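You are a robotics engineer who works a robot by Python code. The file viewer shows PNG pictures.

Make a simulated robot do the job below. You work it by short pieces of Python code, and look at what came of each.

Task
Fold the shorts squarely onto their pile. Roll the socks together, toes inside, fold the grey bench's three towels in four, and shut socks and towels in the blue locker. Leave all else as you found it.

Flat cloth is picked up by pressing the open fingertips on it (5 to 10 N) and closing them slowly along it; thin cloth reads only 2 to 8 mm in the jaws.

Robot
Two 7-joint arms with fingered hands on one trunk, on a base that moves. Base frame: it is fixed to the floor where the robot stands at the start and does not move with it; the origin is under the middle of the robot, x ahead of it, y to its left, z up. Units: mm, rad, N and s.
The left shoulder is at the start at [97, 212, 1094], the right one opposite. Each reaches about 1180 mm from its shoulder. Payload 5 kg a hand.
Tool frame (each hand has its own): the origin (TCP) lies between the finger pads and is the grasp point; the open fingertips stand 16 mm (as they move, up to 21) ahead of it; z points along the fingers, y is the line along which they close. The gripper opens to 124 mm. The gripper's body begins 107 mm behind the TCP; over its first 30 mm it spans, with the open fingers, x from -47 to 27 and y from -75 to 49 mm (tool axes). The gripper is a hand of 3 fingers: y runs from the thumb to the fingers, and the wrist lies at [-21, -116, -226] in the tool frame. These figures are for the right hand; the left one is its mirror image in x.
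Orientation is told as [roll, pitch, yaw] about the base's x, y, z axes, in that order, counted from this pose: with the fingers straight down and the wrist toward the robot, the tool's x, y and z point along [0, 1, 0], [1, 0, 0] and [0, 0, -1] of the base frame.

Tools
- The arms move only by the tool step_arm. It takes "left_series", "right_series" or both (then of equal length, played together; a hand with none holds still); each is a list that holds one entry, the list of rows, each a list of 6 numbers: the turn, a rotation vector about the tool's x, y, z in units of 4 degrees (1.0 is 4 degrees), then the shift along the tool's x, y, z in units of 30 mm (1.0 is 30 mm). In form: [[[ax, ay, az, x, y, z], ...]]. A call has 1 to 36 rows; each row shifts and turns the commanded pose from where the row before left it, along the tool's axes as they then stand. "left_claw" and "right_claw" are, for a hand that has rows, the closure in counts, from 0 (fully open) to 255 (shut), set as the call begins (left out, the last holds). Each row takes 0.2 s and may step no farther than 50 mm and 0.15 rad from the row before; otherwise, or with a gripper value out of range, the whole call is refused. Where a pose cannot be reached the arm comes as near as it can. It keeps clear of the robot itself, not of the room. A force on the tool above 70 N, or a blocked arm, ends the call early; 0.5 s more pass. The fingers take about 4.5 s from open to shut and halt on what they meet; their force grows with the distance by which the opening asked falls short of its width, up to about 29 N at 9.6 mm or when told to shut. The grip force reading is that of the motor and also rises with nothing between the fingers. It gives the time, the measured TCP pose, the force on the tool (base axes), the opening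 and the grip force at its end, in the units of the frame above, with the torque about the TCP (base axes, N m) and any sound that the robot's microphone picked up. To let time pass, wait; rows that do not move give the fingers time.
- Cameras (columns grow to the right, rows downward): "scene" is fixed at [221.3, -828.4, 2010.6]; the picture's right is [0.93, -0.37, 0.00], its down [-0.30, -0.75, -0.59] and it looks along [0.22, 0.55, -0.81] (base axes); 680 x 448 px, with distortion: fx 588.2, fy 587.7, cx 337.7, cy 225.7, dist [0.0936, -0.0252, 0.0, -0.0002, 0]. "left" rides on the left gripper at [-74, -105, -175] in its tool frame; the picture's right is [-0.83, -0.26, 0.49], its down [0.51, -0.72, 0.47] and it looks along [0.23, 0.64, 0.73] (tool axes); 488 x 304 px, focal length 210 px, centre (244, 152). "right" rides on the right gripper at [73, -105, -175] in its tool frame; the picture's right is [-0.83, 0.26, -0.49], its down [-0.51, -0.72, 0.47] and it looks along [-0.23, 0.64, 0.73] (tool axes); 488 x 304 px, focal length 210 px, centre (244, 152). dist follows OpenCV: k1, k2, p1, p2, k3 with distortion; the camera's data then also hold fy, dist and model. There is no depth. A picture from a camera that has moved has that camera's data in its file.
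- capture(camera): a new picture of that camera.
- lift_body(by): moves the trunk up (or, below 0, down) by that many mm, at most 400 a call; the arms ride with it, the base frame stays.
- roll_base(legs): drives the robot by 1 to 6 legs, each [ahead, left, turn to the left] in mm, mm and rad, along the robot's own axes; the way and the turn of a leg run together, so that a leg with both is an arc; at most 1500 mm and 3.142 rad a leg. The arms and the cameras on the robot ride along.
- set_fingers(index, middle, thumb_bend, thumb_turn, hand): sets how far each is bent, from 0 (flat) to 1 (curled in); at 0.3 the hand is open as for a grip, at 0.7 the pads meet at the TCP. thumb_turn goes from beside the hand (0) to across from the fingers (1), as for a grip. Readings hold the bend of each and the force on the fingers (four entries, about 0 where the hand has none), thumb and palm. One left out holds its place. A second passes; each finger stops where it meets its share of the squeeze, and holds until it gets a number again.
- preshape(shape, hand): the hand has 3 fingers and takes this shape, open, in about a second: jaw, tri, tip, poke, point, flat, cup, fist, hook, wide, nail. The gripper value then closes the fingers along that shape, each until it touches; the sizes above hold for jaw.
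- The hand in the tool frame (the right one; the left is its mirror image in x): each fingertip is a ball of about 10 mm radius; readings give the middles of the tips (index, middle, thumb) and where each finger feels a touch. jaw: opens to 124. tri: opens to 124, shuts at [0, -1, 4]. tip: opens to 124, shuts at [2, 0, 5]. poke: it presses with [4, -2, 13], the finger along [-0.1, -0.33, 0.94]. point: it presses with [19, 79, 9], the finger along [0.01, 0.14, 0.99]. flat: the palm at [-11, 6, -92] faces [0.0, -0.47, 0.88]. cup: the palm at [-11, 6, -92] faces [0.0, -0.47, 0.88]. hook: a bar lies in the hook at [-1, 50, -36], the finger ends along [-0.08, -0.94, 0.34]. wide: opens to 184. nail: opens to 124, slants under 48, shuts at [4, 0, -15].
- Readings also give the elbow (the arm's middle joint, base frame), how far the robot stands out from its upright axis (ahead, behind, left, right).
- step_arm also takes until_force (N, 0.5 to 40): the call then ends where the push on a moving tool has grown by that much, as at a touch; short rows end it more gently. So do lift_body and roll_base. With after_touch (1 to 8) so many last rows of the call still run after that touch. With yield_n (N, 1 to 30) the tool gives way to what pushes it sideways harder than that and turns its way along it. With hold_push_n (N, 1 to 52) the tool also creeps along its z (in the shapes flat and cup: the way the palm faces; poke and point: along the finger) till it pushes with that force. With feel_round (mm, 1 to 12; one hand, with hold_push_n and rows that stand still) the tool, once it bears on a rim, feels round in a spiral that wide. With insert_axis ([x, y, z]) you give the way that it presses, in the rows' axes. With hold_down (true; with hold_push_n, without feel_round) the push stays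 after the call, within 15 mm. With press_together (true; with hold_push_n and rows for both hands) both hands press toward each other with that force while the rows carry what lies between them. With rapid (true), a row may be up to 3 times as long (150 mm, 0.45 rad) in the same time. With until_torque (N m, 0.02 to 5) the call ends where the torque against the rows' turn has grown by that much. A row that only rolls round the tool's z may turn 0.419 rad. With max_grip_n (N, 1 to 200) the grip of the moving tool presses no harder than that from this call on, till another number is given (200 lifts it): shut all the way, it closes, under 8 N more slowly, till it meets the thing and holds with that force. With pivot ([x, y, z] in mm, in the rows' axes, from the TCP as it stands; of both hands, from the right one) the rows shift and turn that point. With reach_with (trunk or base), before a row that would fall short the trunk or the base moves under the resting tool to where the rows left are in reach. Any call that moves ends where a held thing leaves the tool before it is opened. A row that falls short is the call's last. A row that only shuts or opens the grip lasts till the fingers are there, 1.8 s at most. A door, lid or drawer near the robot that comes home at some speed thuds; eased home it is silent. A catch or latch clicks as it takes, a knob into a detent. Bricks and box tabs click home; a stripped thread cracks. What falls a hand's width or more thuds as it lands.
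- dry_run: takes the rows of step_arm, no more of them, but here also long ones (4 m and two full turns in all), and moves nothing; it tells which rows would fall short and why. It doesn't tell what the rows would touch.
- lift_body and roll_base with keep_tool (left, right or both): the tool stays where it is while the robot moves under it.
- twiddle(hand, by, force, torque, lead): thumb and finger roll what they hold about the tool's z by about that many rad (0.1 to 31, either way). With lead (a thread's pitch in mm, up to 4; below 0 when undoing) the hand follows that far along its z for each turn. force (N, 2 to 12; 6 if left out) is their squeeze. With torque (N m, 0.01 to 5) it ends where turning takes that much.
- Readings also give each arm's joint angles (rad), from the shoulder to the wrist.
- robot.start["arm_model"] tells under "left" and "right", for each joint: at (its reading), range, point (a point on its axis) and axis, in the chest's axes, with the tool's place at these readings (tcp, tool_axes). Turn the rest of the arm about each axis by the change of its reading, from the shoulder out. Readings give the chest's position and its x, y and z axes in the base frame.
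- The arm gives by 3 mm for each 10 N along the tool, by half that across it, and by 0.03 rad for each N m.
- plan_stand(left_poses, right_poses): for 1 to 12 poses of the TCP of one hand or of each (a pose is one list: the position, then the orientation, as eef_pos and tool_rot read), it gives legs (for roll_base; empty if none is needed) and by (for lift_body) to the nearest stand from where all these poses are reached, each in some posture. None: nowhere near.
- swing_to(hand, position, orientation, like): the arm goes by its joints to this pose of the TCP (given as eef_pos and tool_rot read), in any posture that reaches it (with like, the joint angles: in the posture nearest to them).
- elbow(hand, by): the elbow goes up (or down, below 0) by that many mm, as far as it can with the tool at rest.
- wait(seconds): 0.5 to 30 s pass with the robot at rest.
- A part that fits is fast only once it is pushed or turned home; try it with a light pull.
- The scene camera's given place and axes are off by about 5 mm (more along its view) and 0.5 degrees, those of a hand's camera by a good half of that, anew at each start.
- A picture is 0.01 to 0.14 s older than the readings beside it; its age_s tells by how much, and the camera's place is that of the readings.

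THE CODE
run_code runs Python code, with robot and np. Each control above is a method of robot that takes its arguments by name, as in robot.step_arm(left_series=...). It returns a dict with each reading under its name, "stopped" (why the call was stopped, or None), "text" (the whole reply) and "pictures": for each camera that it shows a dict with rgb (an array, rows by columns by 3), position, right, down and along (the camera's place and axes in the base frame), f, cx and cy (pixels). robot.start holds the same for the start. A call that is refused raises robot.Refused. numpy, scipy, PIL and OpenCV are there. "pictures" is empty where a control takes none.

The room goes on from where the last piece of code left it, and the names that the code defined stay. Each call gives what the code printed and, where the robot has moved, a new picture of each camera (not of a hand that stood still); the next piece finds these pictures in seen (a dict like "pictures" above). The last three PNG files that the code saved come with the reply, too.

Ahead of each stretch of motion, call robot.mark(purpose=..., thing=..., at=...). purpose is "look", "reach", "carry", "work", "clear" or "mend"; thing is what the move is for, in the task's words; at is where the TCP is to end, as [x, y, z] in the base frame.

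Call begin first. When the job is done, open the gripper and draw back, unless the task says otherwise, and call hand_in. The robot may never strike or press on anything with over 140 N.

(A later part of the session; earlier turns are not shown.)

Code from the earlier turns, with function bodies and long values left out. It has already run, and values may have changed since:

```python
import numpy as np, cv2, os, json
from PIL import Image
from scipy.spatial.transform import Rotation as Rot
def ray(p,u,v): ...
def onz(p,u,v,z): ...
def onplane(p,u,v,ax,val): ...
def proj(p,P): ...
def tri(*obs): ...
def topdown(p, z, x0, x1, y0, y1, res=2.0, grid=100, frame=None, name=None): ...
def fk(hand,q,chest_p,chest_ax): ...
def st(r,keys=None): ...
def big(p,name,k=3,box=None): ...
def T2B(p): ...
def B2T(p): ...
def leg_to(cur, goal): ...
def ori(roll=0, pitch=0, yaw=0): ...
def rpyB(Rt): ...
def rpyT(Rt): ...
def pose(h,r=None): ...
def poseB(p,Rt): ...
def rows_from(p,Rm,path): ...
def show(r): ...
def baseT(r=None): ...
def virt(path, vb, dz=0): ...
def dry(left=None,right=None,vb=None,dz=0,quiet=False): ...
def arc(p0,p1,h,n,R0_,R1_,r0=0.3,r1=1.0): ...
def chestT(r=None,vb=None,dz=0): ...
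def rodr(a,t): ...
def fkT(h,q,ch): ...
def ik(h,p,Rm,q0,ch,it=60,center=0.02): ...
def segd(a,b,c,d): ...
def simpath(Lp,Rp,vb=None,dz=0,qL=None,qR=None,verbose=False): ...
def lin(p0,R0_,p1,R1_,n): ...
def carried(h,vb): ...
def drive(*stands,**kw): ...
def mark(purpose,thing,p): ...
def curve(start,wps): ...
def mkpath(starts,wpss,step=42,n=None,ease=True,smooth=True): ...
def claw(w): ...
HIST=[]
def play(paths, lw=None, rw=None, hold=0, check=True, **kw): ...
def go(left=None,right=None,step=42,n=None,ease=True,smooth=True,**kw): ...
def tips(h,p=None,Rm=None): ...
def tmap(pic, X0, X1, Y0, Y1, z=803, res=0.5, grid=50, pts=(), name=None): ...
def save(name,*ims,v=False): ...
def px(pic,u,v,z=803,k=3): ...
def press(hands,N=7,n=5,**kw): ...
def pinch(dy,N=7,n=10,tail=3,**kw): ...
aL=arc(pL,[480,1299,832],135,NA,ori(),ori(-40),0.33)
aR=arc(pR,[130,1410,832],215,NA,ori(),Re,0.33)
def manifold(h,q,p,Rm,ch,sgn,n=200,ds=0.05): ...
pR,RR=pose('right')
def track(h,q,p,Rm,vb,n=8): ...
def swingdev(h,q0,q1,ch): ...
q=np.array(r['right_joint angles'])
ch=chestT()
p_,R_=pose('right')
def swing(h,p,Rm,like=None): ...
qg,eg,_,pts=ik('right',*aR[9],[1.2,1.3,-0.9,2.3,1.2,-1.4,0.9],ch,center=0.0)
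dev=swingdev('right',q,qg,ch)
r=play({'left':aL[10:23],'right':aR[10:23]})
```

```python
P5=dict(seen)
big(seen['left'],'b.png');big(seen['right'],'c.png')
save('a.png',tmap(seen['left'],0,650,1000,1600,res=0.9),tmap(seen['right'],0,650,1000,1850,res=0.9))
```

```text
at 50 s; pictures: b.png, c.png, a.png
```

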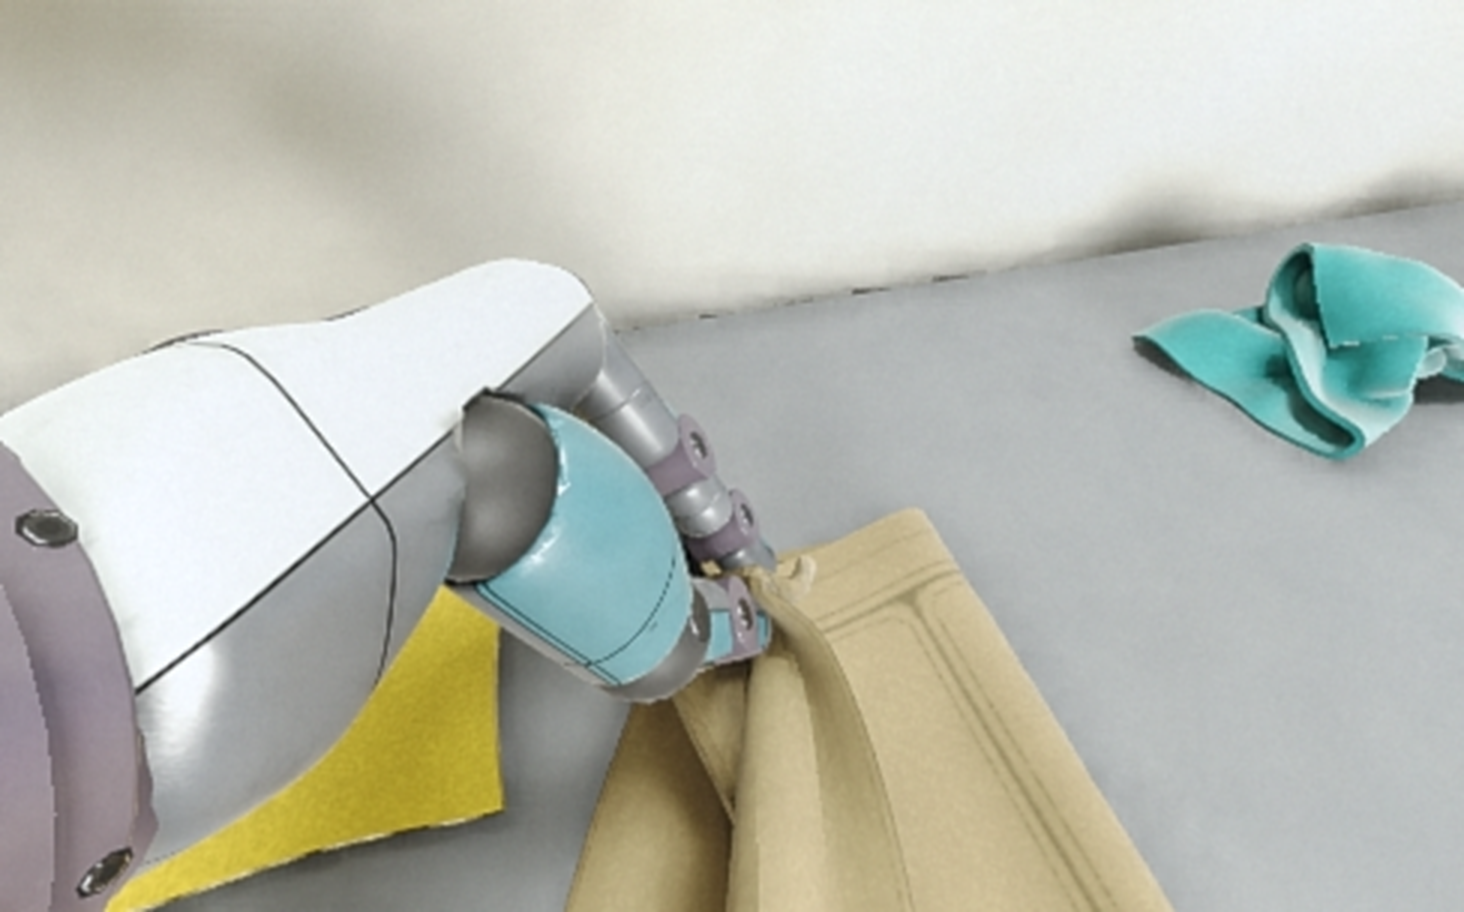

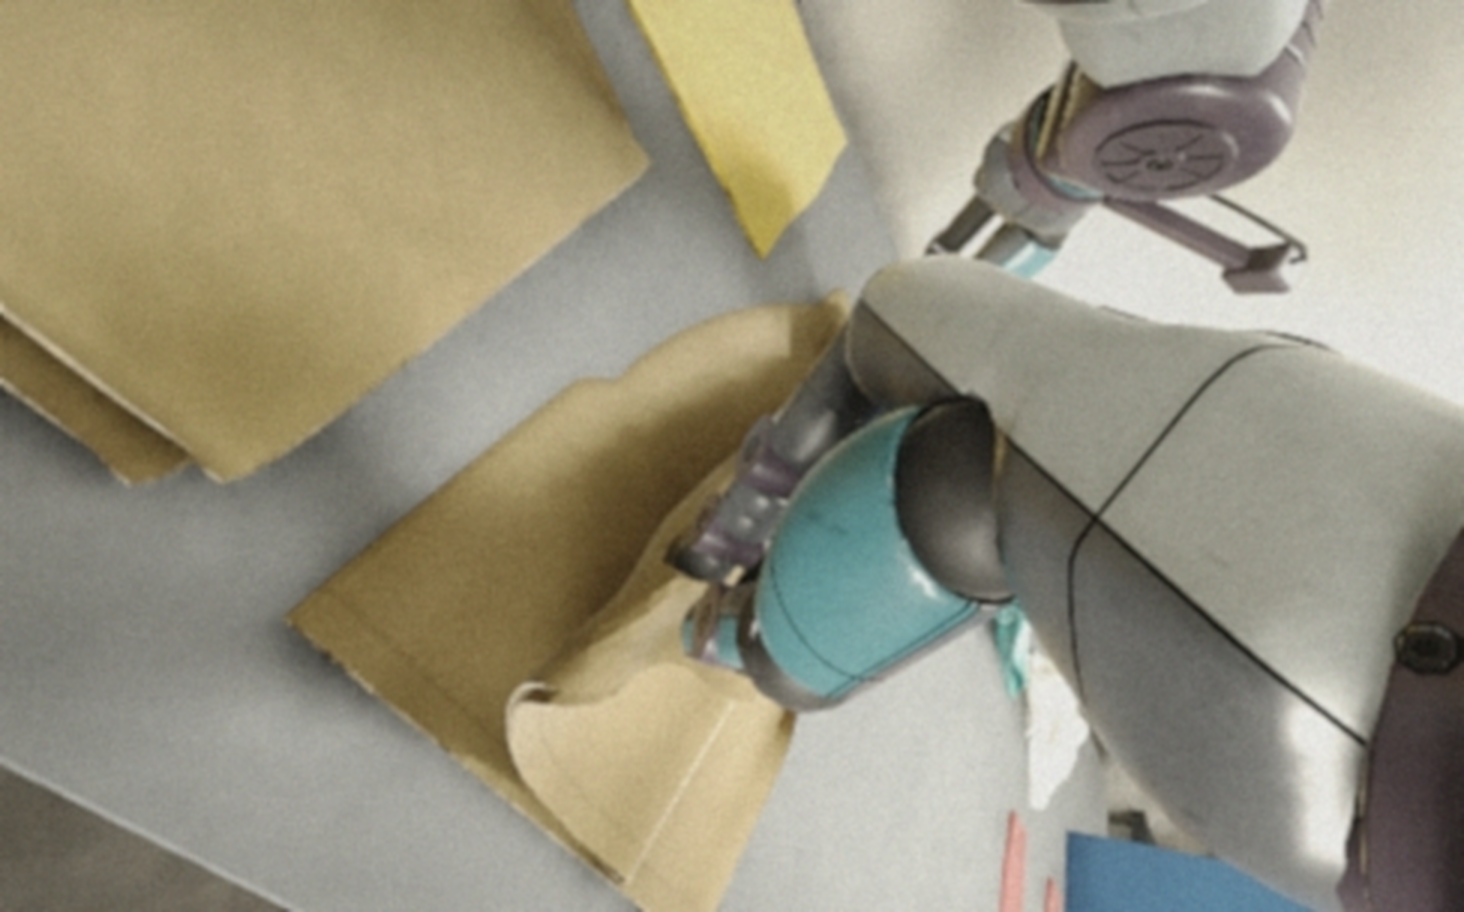

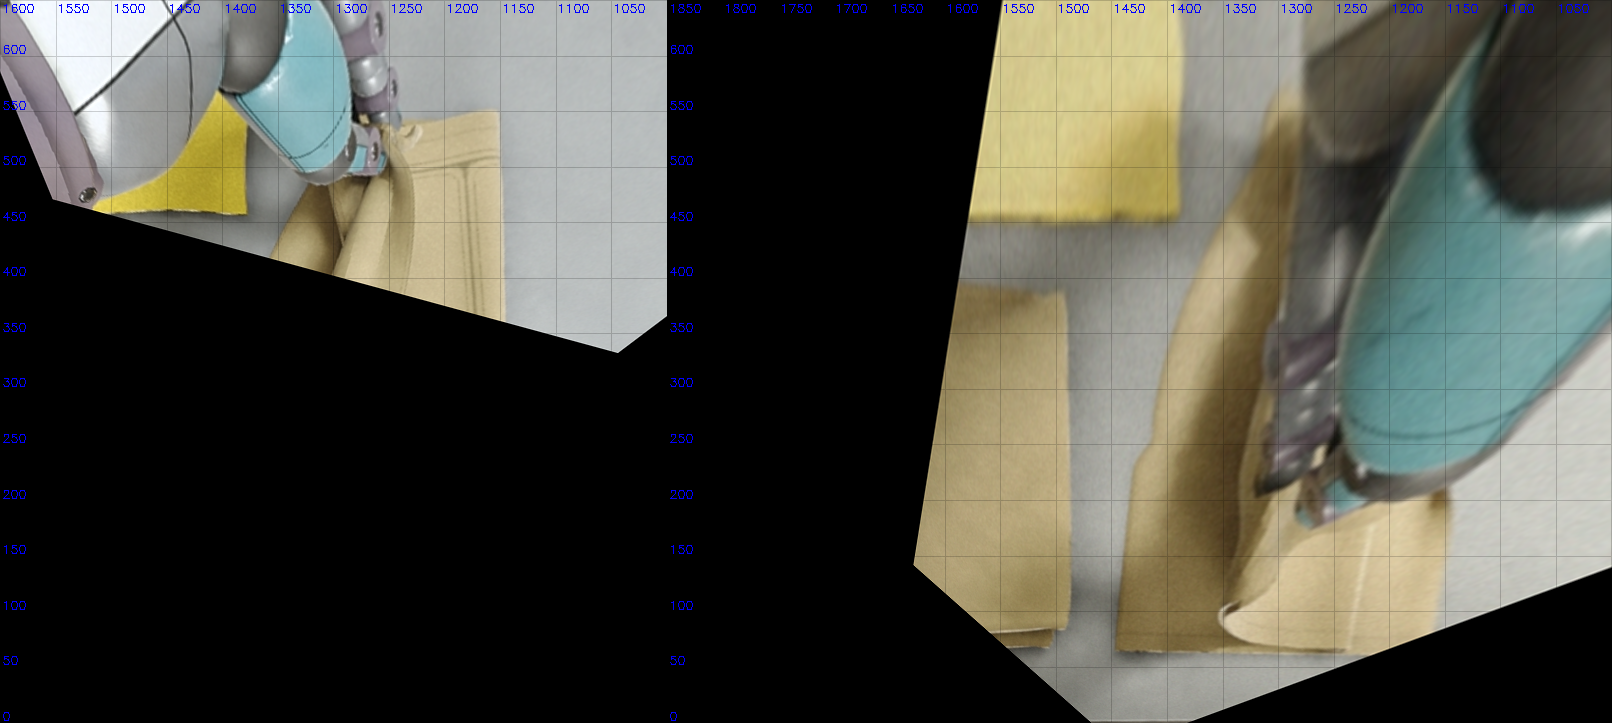

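```python
print('fold at waist',px(seen['left'],918,510,812),'seam',px(seen['left'],912,595,812),px(seen['left'],1100,910,812),'fold near',px(seen['left'],1170,905,808))
print('upper inner hem',px(seen['right'],625,882,808),px(seen['right'],730,703,808),'lower inner',px(seen['right'],720,905),px(seen['right'],797,715),'lower outer',px(seen['right'],289,622))
for i,h_ in enumerate(HIST): print(i,h_['time'],list(h_['pictures']),pose('right',h_)[0])
h_=[x for x in HIST if abs(x['time']-35.5)<.1][0]
print('1/3: inner hem corner',px(h_['pictures']['right'],107,250,k=1),'crotch',px(h_['pictures']['right'],149,141,k=1))
big(h_['pictures']['right'],'a.png')
```

```text
fold at waist [ 542.8 1158.3  812. ] seam [ 497.3 1184.   812. ] [ 367.5 1175.5  812. ] fold near [ 362.1 1148.5  808. ]
upper inner hem [  64.5 1243.   808. ] [ 172.6 1222.7  808. ] lower inner [  85.3 1156.9  803. ] [ 211.1 1144.9  803. ] lower outer [  64.9 1444.   803. ]
0 26.7 [] [111.9 837.7 879.2]
1 27.7 [] [110.1 832.9 824.1]
2 35.5 [] [ 129.2  977.  1003.8]
3 49.8 [] [ 130.  1380.4  929.1]
Traceback (most recent call last):
  File "code30", line 6, in <module>
    print('1/3: inner hem corner',px(h_['pictures']['right'],107,250,k=1),'crotch',px(h_['pictures']['right'],149,141,k=1))
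                                     ~~~~~~~~~~~~~~^^^^^^^^^
KeyError: 'right'
at 50 s; pictures: none, as the robot has not moved
```

```python
import glob
def loadpic(stem):
    j=json.load(open(stem+'.json'));p={k:(np.array(v) if isinstance(v,list) else v) for k,v in j.items()};p['rgb']=np.array(Image.open(stem+'.png').convert('RGB'));return p
fs=sorted(glob.glob('pics/*_right.json'));print(fs);print(open(fs[-1]).read())
```

```text
['pics/000_right.json', 'pics/001_right.json', 'pics/003_right.json', 'pics/005_right.json', 'pics/007_right.json', 'pics/010_right.json', 'pics/015_right.json', 'pics/028_right.json', 'pics/031_right.json', 'pics/034_right.json', 'pics/038_right.json', 'pics/040_right.json', 'pics/044_right.json', 'pics/047_right.json', 'pics/050_right.json', 'pics/053_right.json']
{"position": [1972.2, 206.2, 1058.8], "right": [-0.2957, -0.5326, 0.793], "down": [-0.939, 0.3146, -0.1389], "along": [-0.1754, -0.7857, -0.5932], "f": 209.7, "cx": 244.0, "cy": 152.0, "age_s": 0.027}
at 50 s; pictures: none, as the robot has not moved
```

```python
def snap():
    return {h:robot.capture(camera=h)['pictures'][h] for h in('left','right')}
for n_ in ('044','047','050'):
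    p_=loadpic(f'pics/{n_}_right');print(n_,B2T(p_['position']))
pa=loadpic('pics/044_right');pb=loadpic('pics/047_right');pc=loadpic('pics/050_right')
big(pb,'a.png');big(pc,'b.png')
```

```text
044 [  23.6 1050.3 1178.9]
047 [  25.  1051.9 1178.6]
050 [  24.5 1086.4 1191.2]
at 50 s; pictures: a.png, b.png
```

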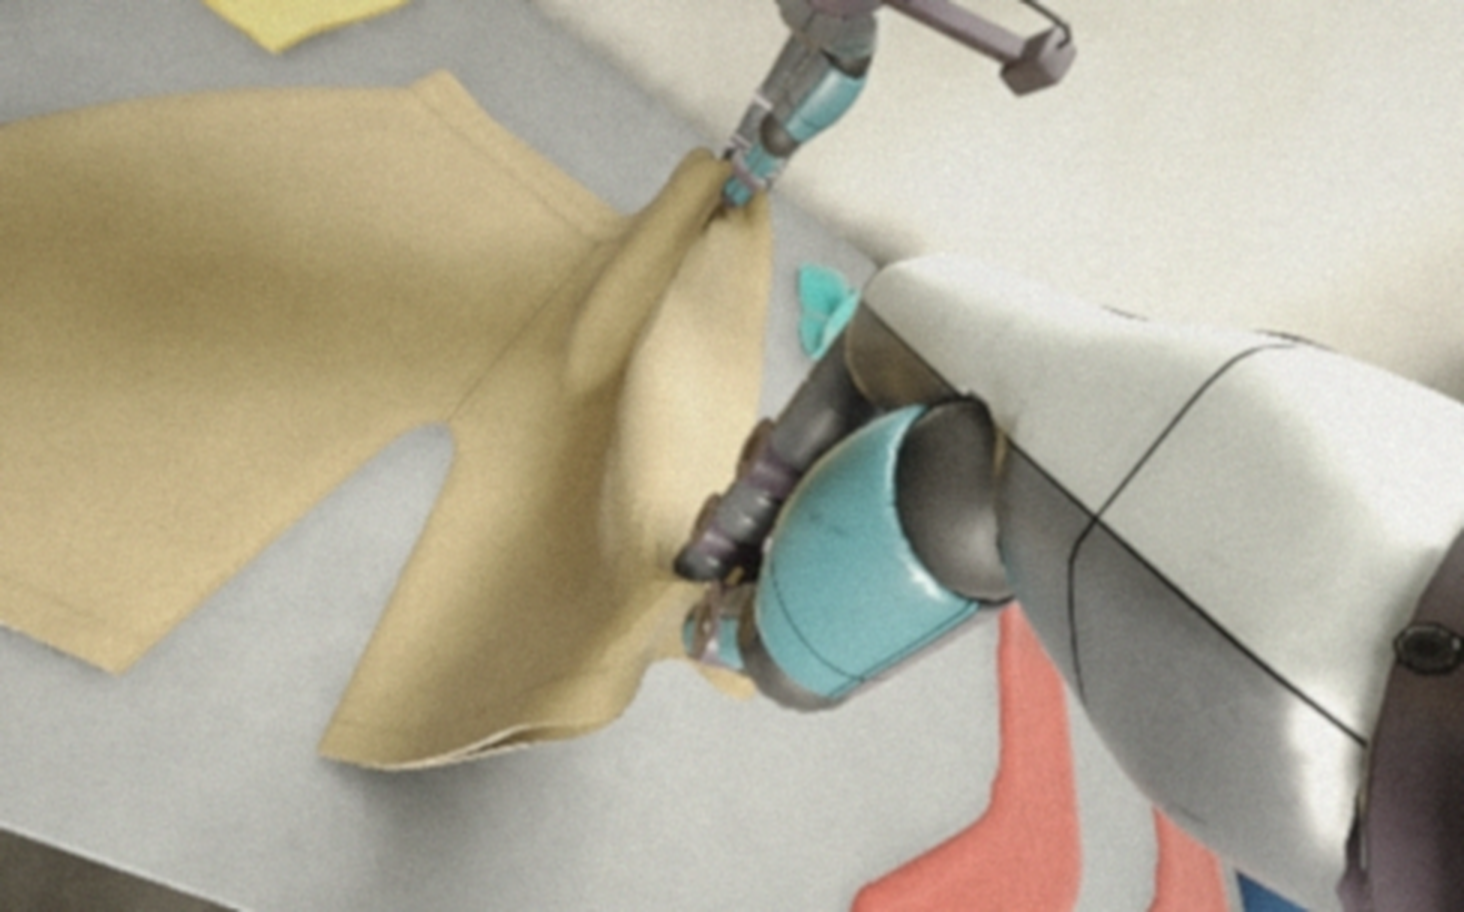

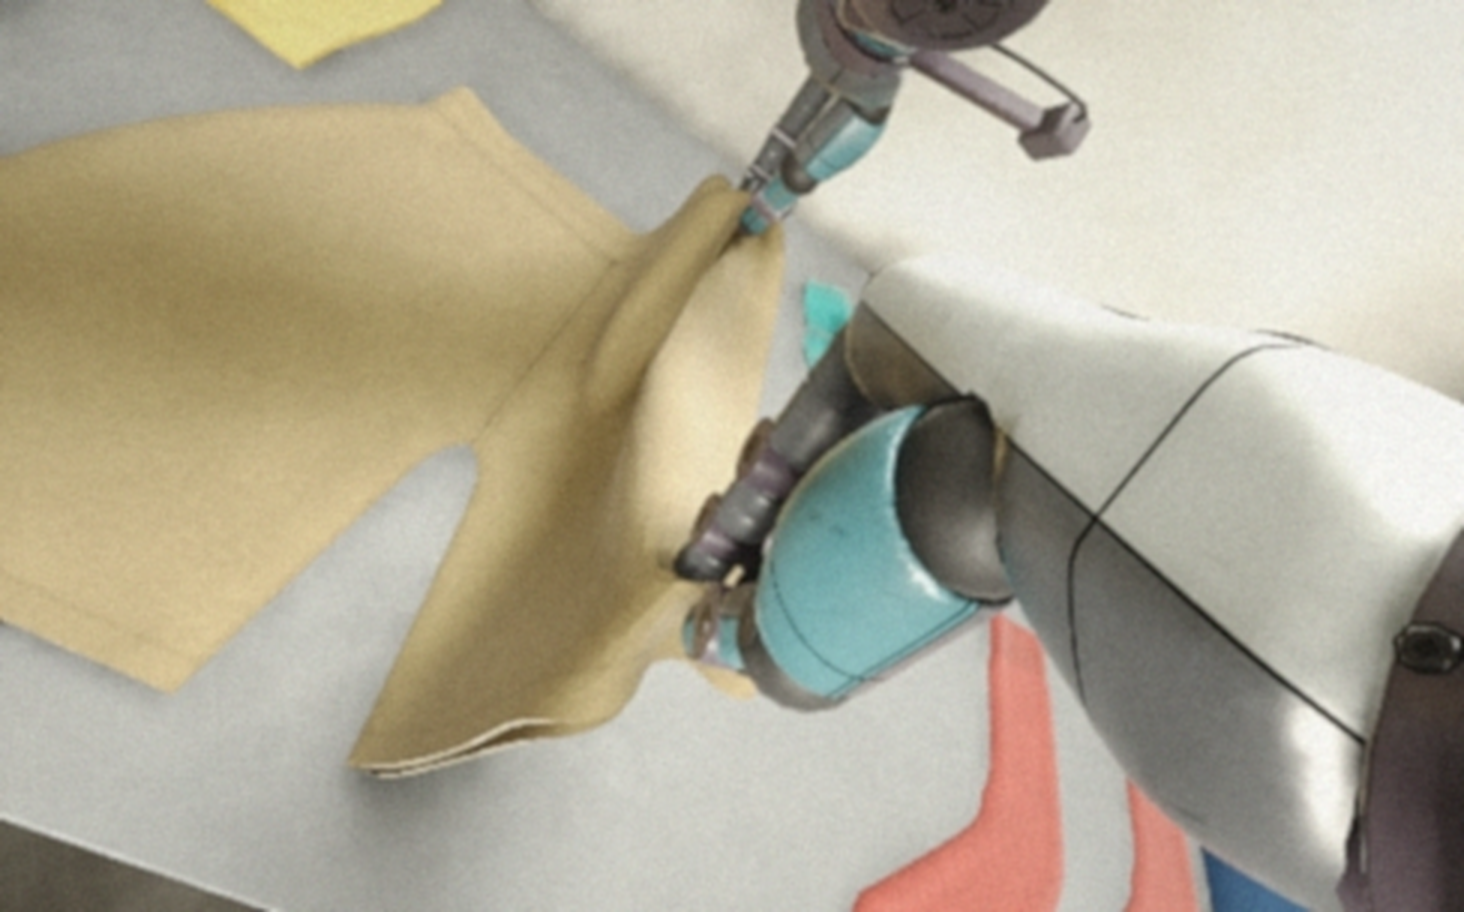

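```python
print('free inner corner',px(pc,352,765,805),'crotch',px(pc,470,442))
mark('mend','shorts',[130,1075,1025])
r=go(left=[([480,1190,950],ori(-30)),([480,1075,935],ori(-15))],right=[([130,1240,1030],ori(-25)),([130,1075,1025],ori(-12))],step=35)
P6=snap();big(P6['left'],'b.png');big(P6['right'],'c.png')
```

```text
free inner corner [  62.4 1079.1  805. ] crotch [ 250.9 1126.6  803. ]
t 53.8 stopped: None base [-397.1 1353.5] -1.5 chest z 1300.0
  L [ 480.6 1073.5  935. ] rpy [-15.2  -0.3   0.4] F [-0.6  0.6 -0.1] w 0.0 g 29.2 ff [0.0, 0.0, 0.0, 0.1, 0.0, 0.0] elb [ 126.9 1526.7 1166.9]
  R [ 129.9 1073.3 1024. ] rpy [-12.2   0.    0. ] F [-0.   0.2 -0.5] w 0.0 g 28.6 ff [0.0, 0.1, 0.1, 0.0, 0.1, 0.0] elb [-152.   701.5 1347. ]
  > left joints allow a turn about the tool's z of: [1.571, -1.047]
  > right joints allow a turn about the tool's z of: [1.571, -4.363]
at 54 s; pictures: scene, right, left, b.png, c.png
```

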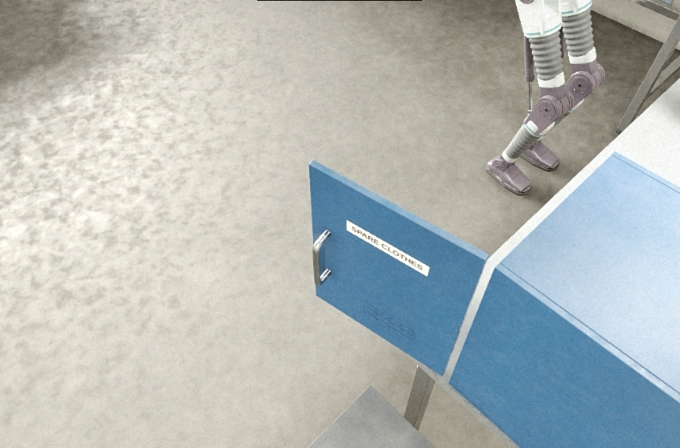

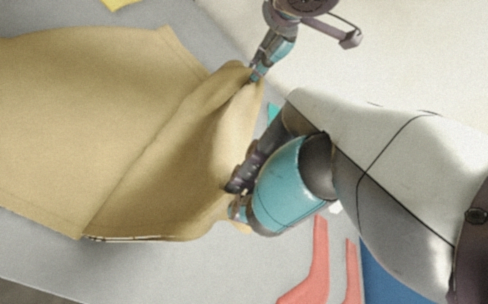

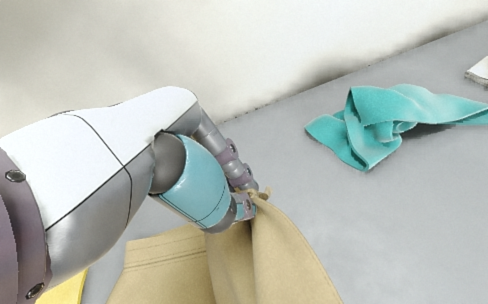

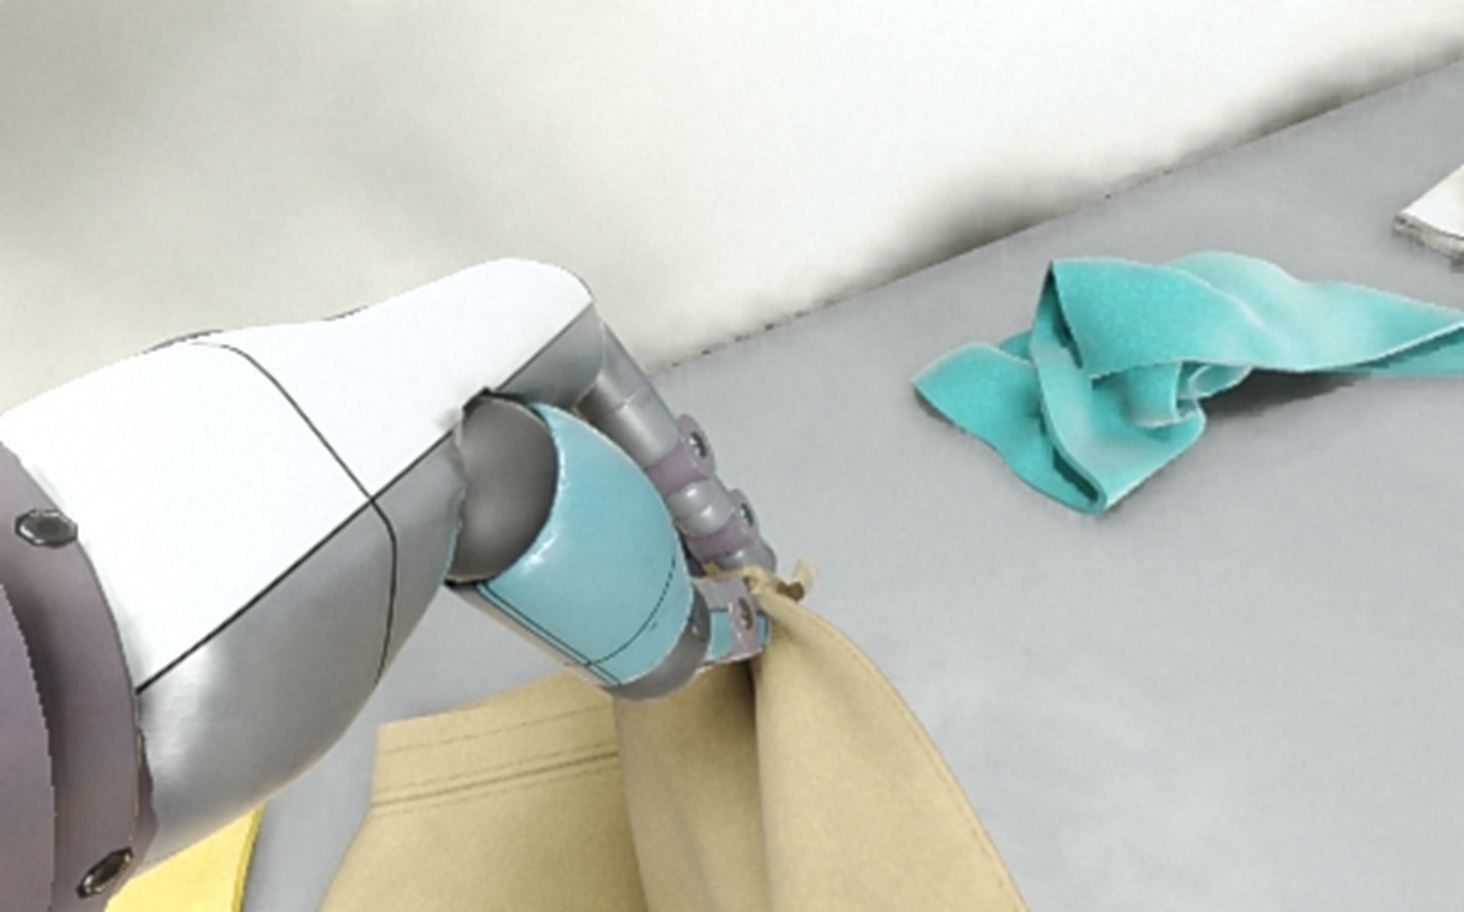

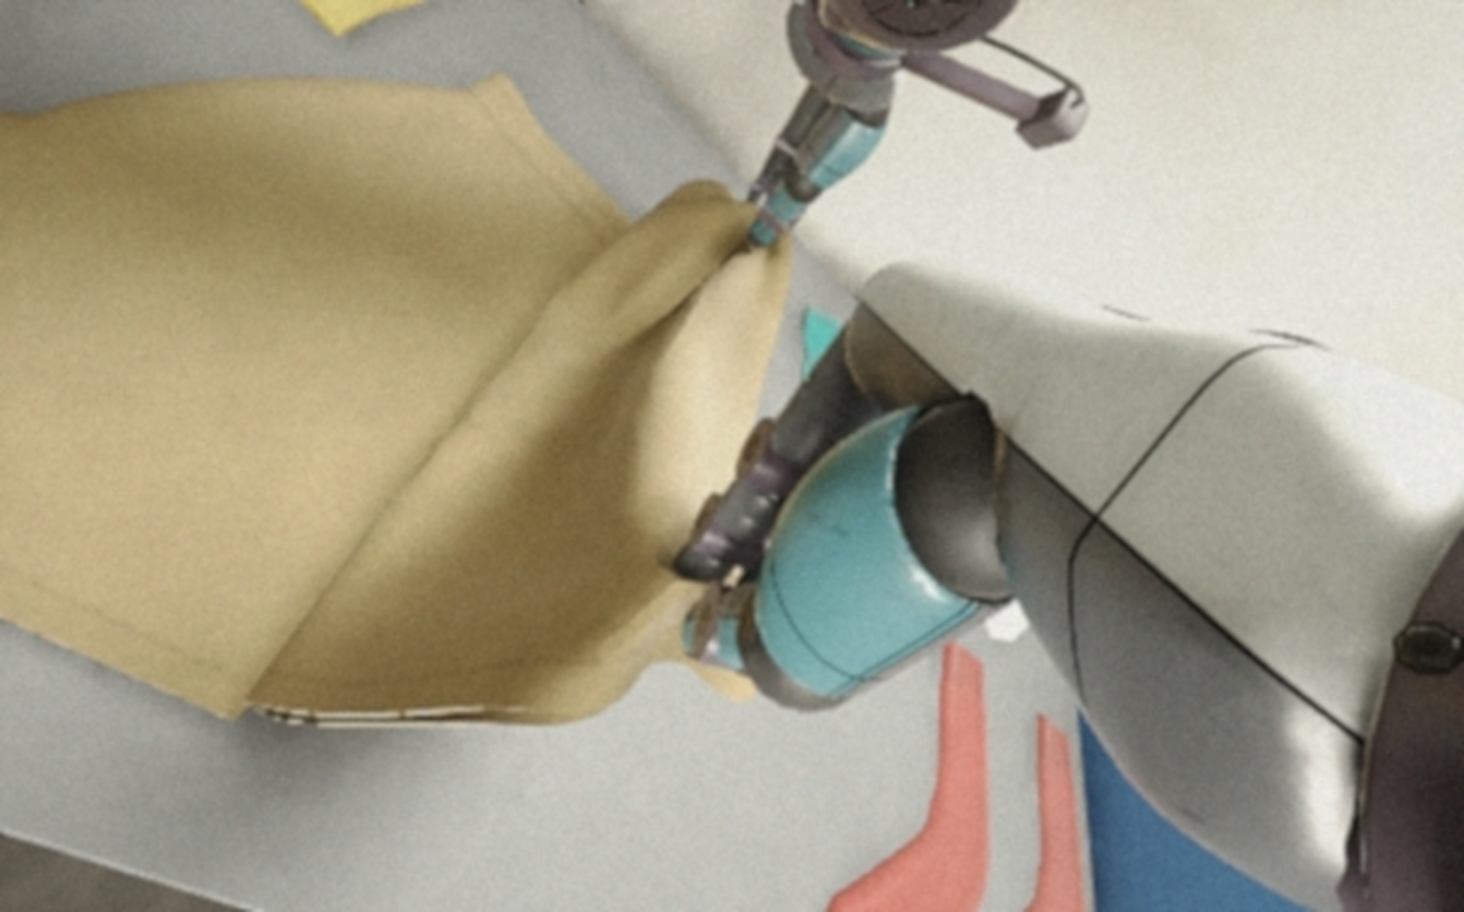

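```python
def rx(a,Rm): return Rot.from_euler('x',a,degrees=True).as_matrix()@Rm
mark('work','shorts',[130,1335,900])
r=go(left=[([480,1122,938],ori(-22)),([480,1170,925],ori(-32)),([480,1210,895],ori(-42)),([480,1230,870],ori(-50))],
     right=[([130,1130,1032],ori(-20)),([130,1215,1015],ori(-30)),([130,1290,960],rx(-40,ori(0,0,5))),([130,1335,900],rx(-48,ori(0,0,8)))],step=30)
P6=snap();big(P6['left'],'b.png');big(P6['right'],'c.png')
save('a.png',tmap(P6['left'],0,650,1000,1600,res=0.9),tmap(P6['right'],0,650,1000,1850,res=0.9))
```

```text
t 57.3 stopped: None base [-397.1 1353.4] -1.5 chest z 1301.3
  L [ 479.8 1231.1  870.8] rpy [-50.    0.1  -0.5] F [-2.2  1.3  0.7] w 0.0 g 29.3 ff [0.0, 0.0, 0.0, 0.0, 0.0, 0.0] elb [  54.9 1726.3 1068.2]
  R [ 129.9 1336.   901.2] rpy [-47.8   5.4   5.4] F [ 0.7  0.2 -0.1] w 0.0 g 29.0 ff [0.0, 0.0, 0.1, 0.0, 0.0, 0.1] elb [ 133.1 1134.3 1332.1]
  > left joints allow a turn about the tool's z of: [0.175, -1.92]
  > right joints allow a turn about the tool's z of: [1.396, -2.094]
at 57 s; pictures: scene, right, left, b.png, c.png, a.png
```

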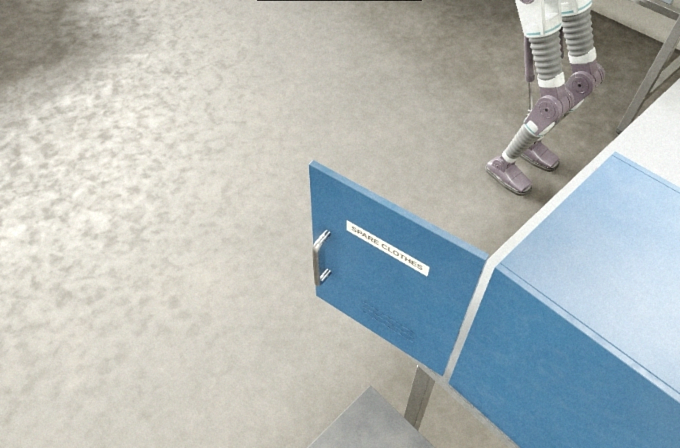

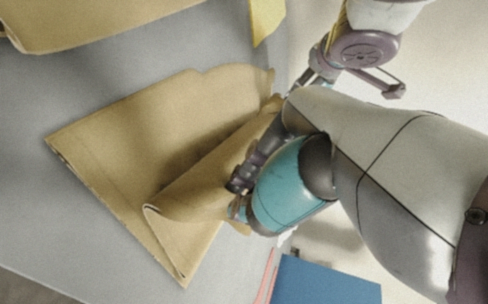

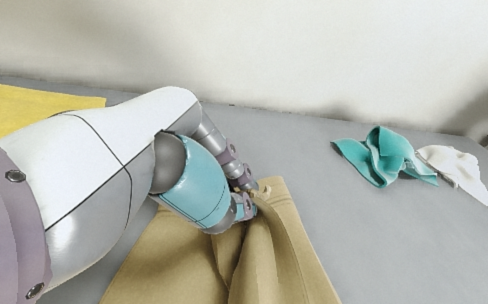

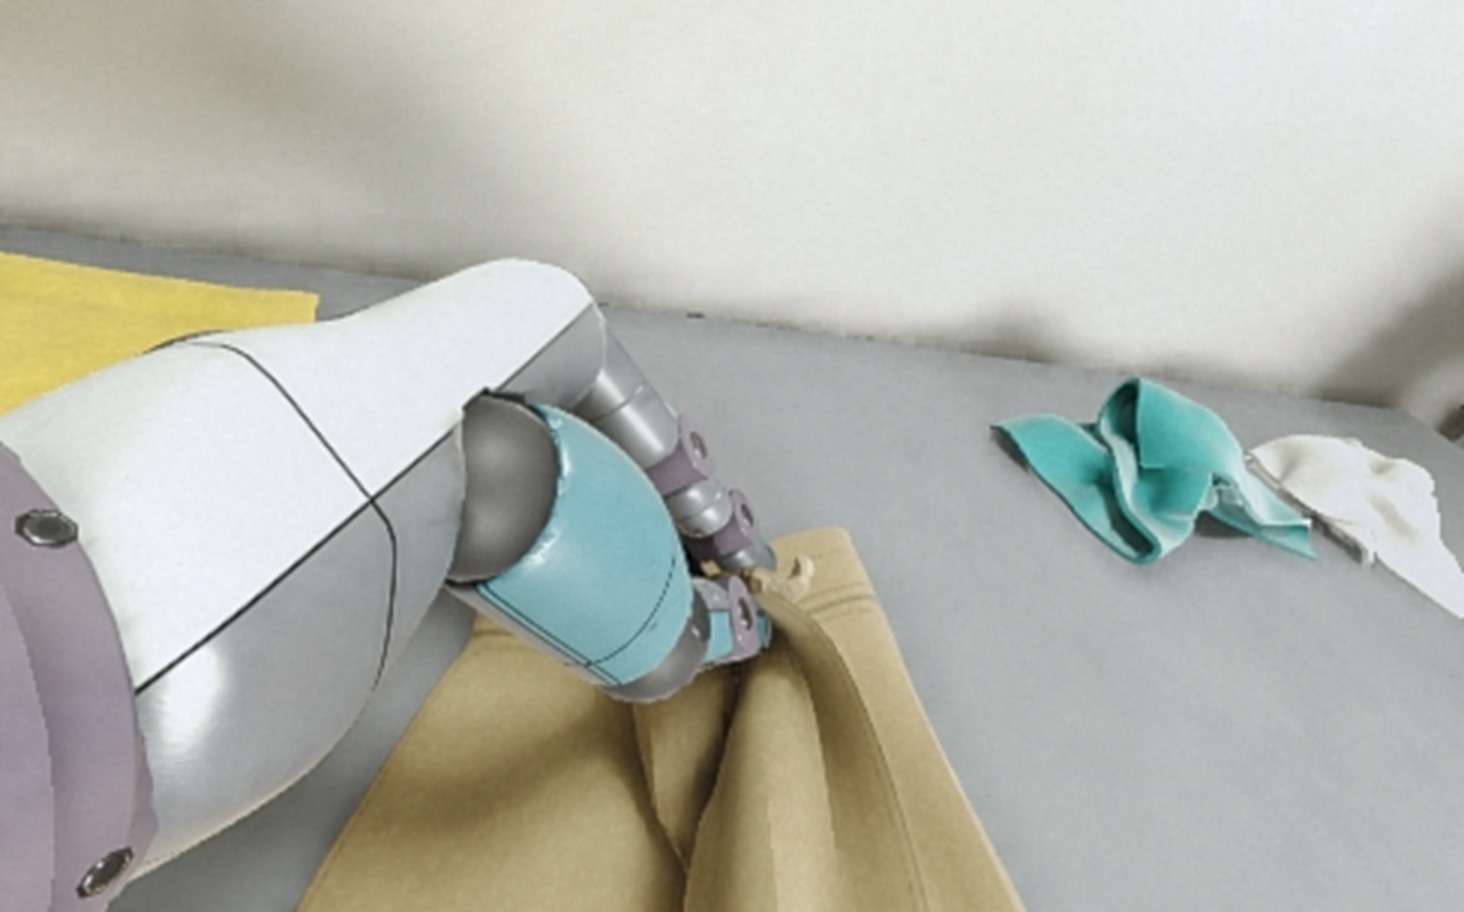

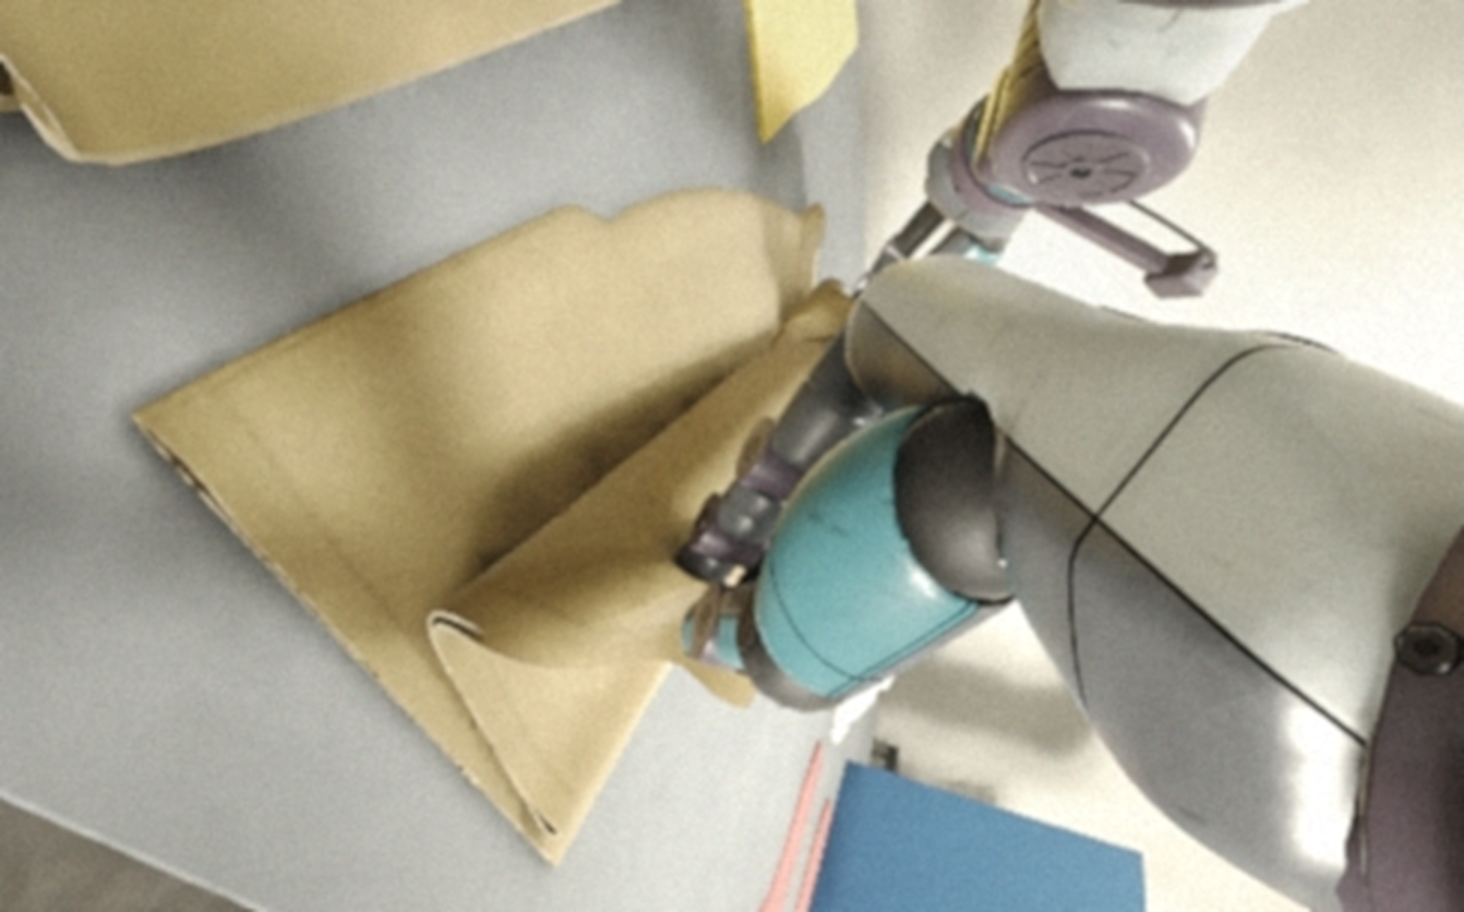

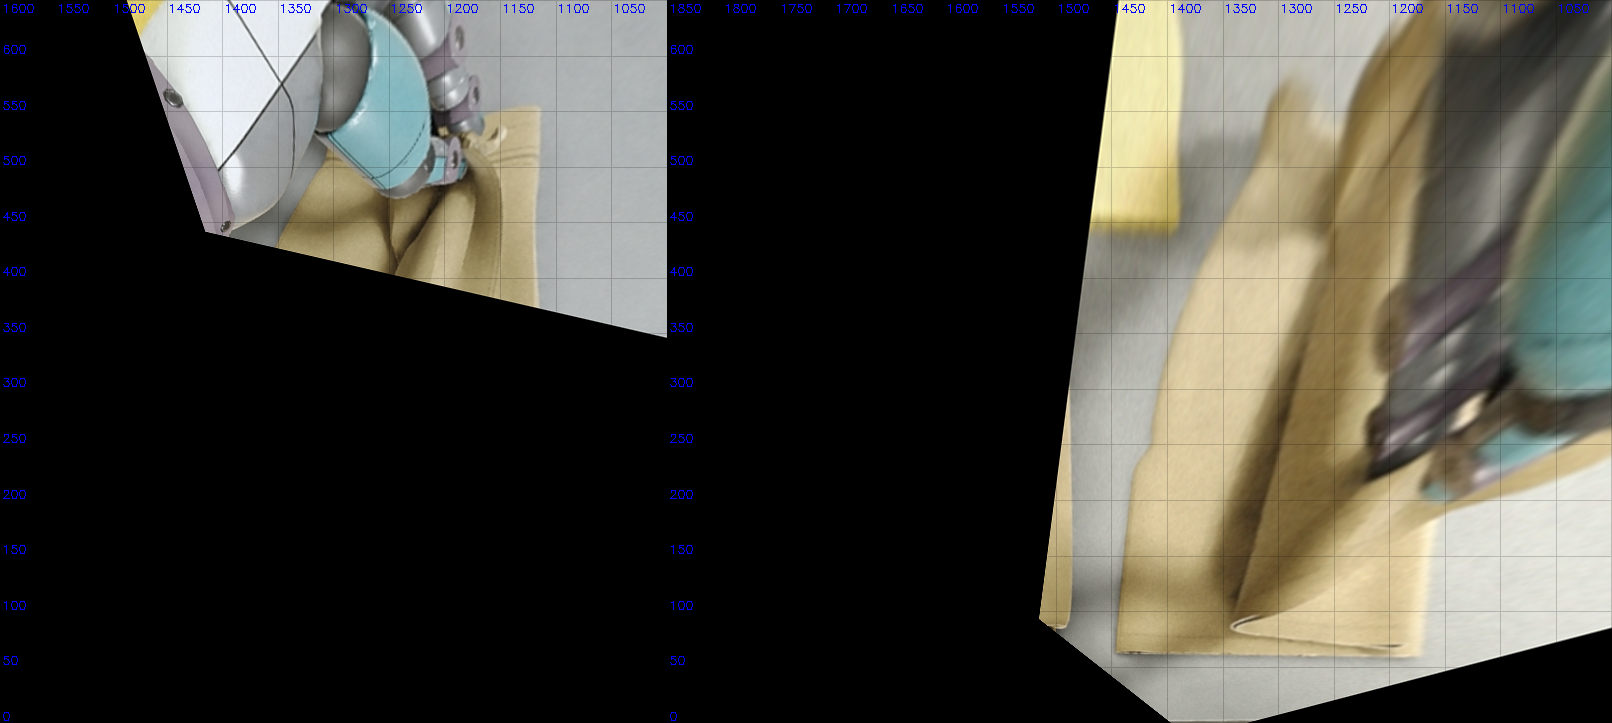

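```python
pL,RL=pose('left');pR,RR=pose('right')
aL=lin(pL,RL,pL+[0,14,-8],RL,4);aR=lin(pR,RR,pR+[0,18,-14],RR,4)
bL,bR=mkpath([aL[-1],aR[-1]],[[([480,1330,885],ori(-45)),([470,1400,990],ori(-20))],[([130,1430,905],rx(-40,ori(0,0,8))),([130,1470,1010],ori(-15))]],step=30)
mark('clear','shorts',[130,1470,1010])
r=play({'left':aL+bL,'right':aR+bR},lw=56,rw=56)
P6=snap();big(P6['left'],'b.png');big(P6['right'],'c.png')
save('a.png',tmap(P6['left'],0,650,1000,1600,res=0.9),tmap(P6['right'],0,650,1000,1850,res=0.9))
```

```text
t 61.3 stopped: None base [-397.1 1353.4] -1.5 chest z 1300.6
  L [ 469.6 1398.9  989.6] rpy [-20.2  -0.1   0.2] F [-0.4  0.4  0.4] w 54.8 g 0.0 ff [0.0, 0.0, 0.0, 0.0, 0.0, 0.1] elb [  55.1 1823.6 1195.8]
  R [ 129.2 1470.1 1010.5] rpy [-14.8   0.3   0. ] F [-0.5  0.3  0.1] w 55.8 g 0.1 ff [0.0, 0.0, 0.0, 0.0, 0.0, 0.0] elb [ 130.4 1093.4 1344. ]
  > left joints allow a turn about the tool's z of: [1.92, -1.571]
  > right joints allow a turn about the tool's z of: [1.047, -2.618]
at 61 s; pictures: scene, right, left, b.png, c.png, a.png
```

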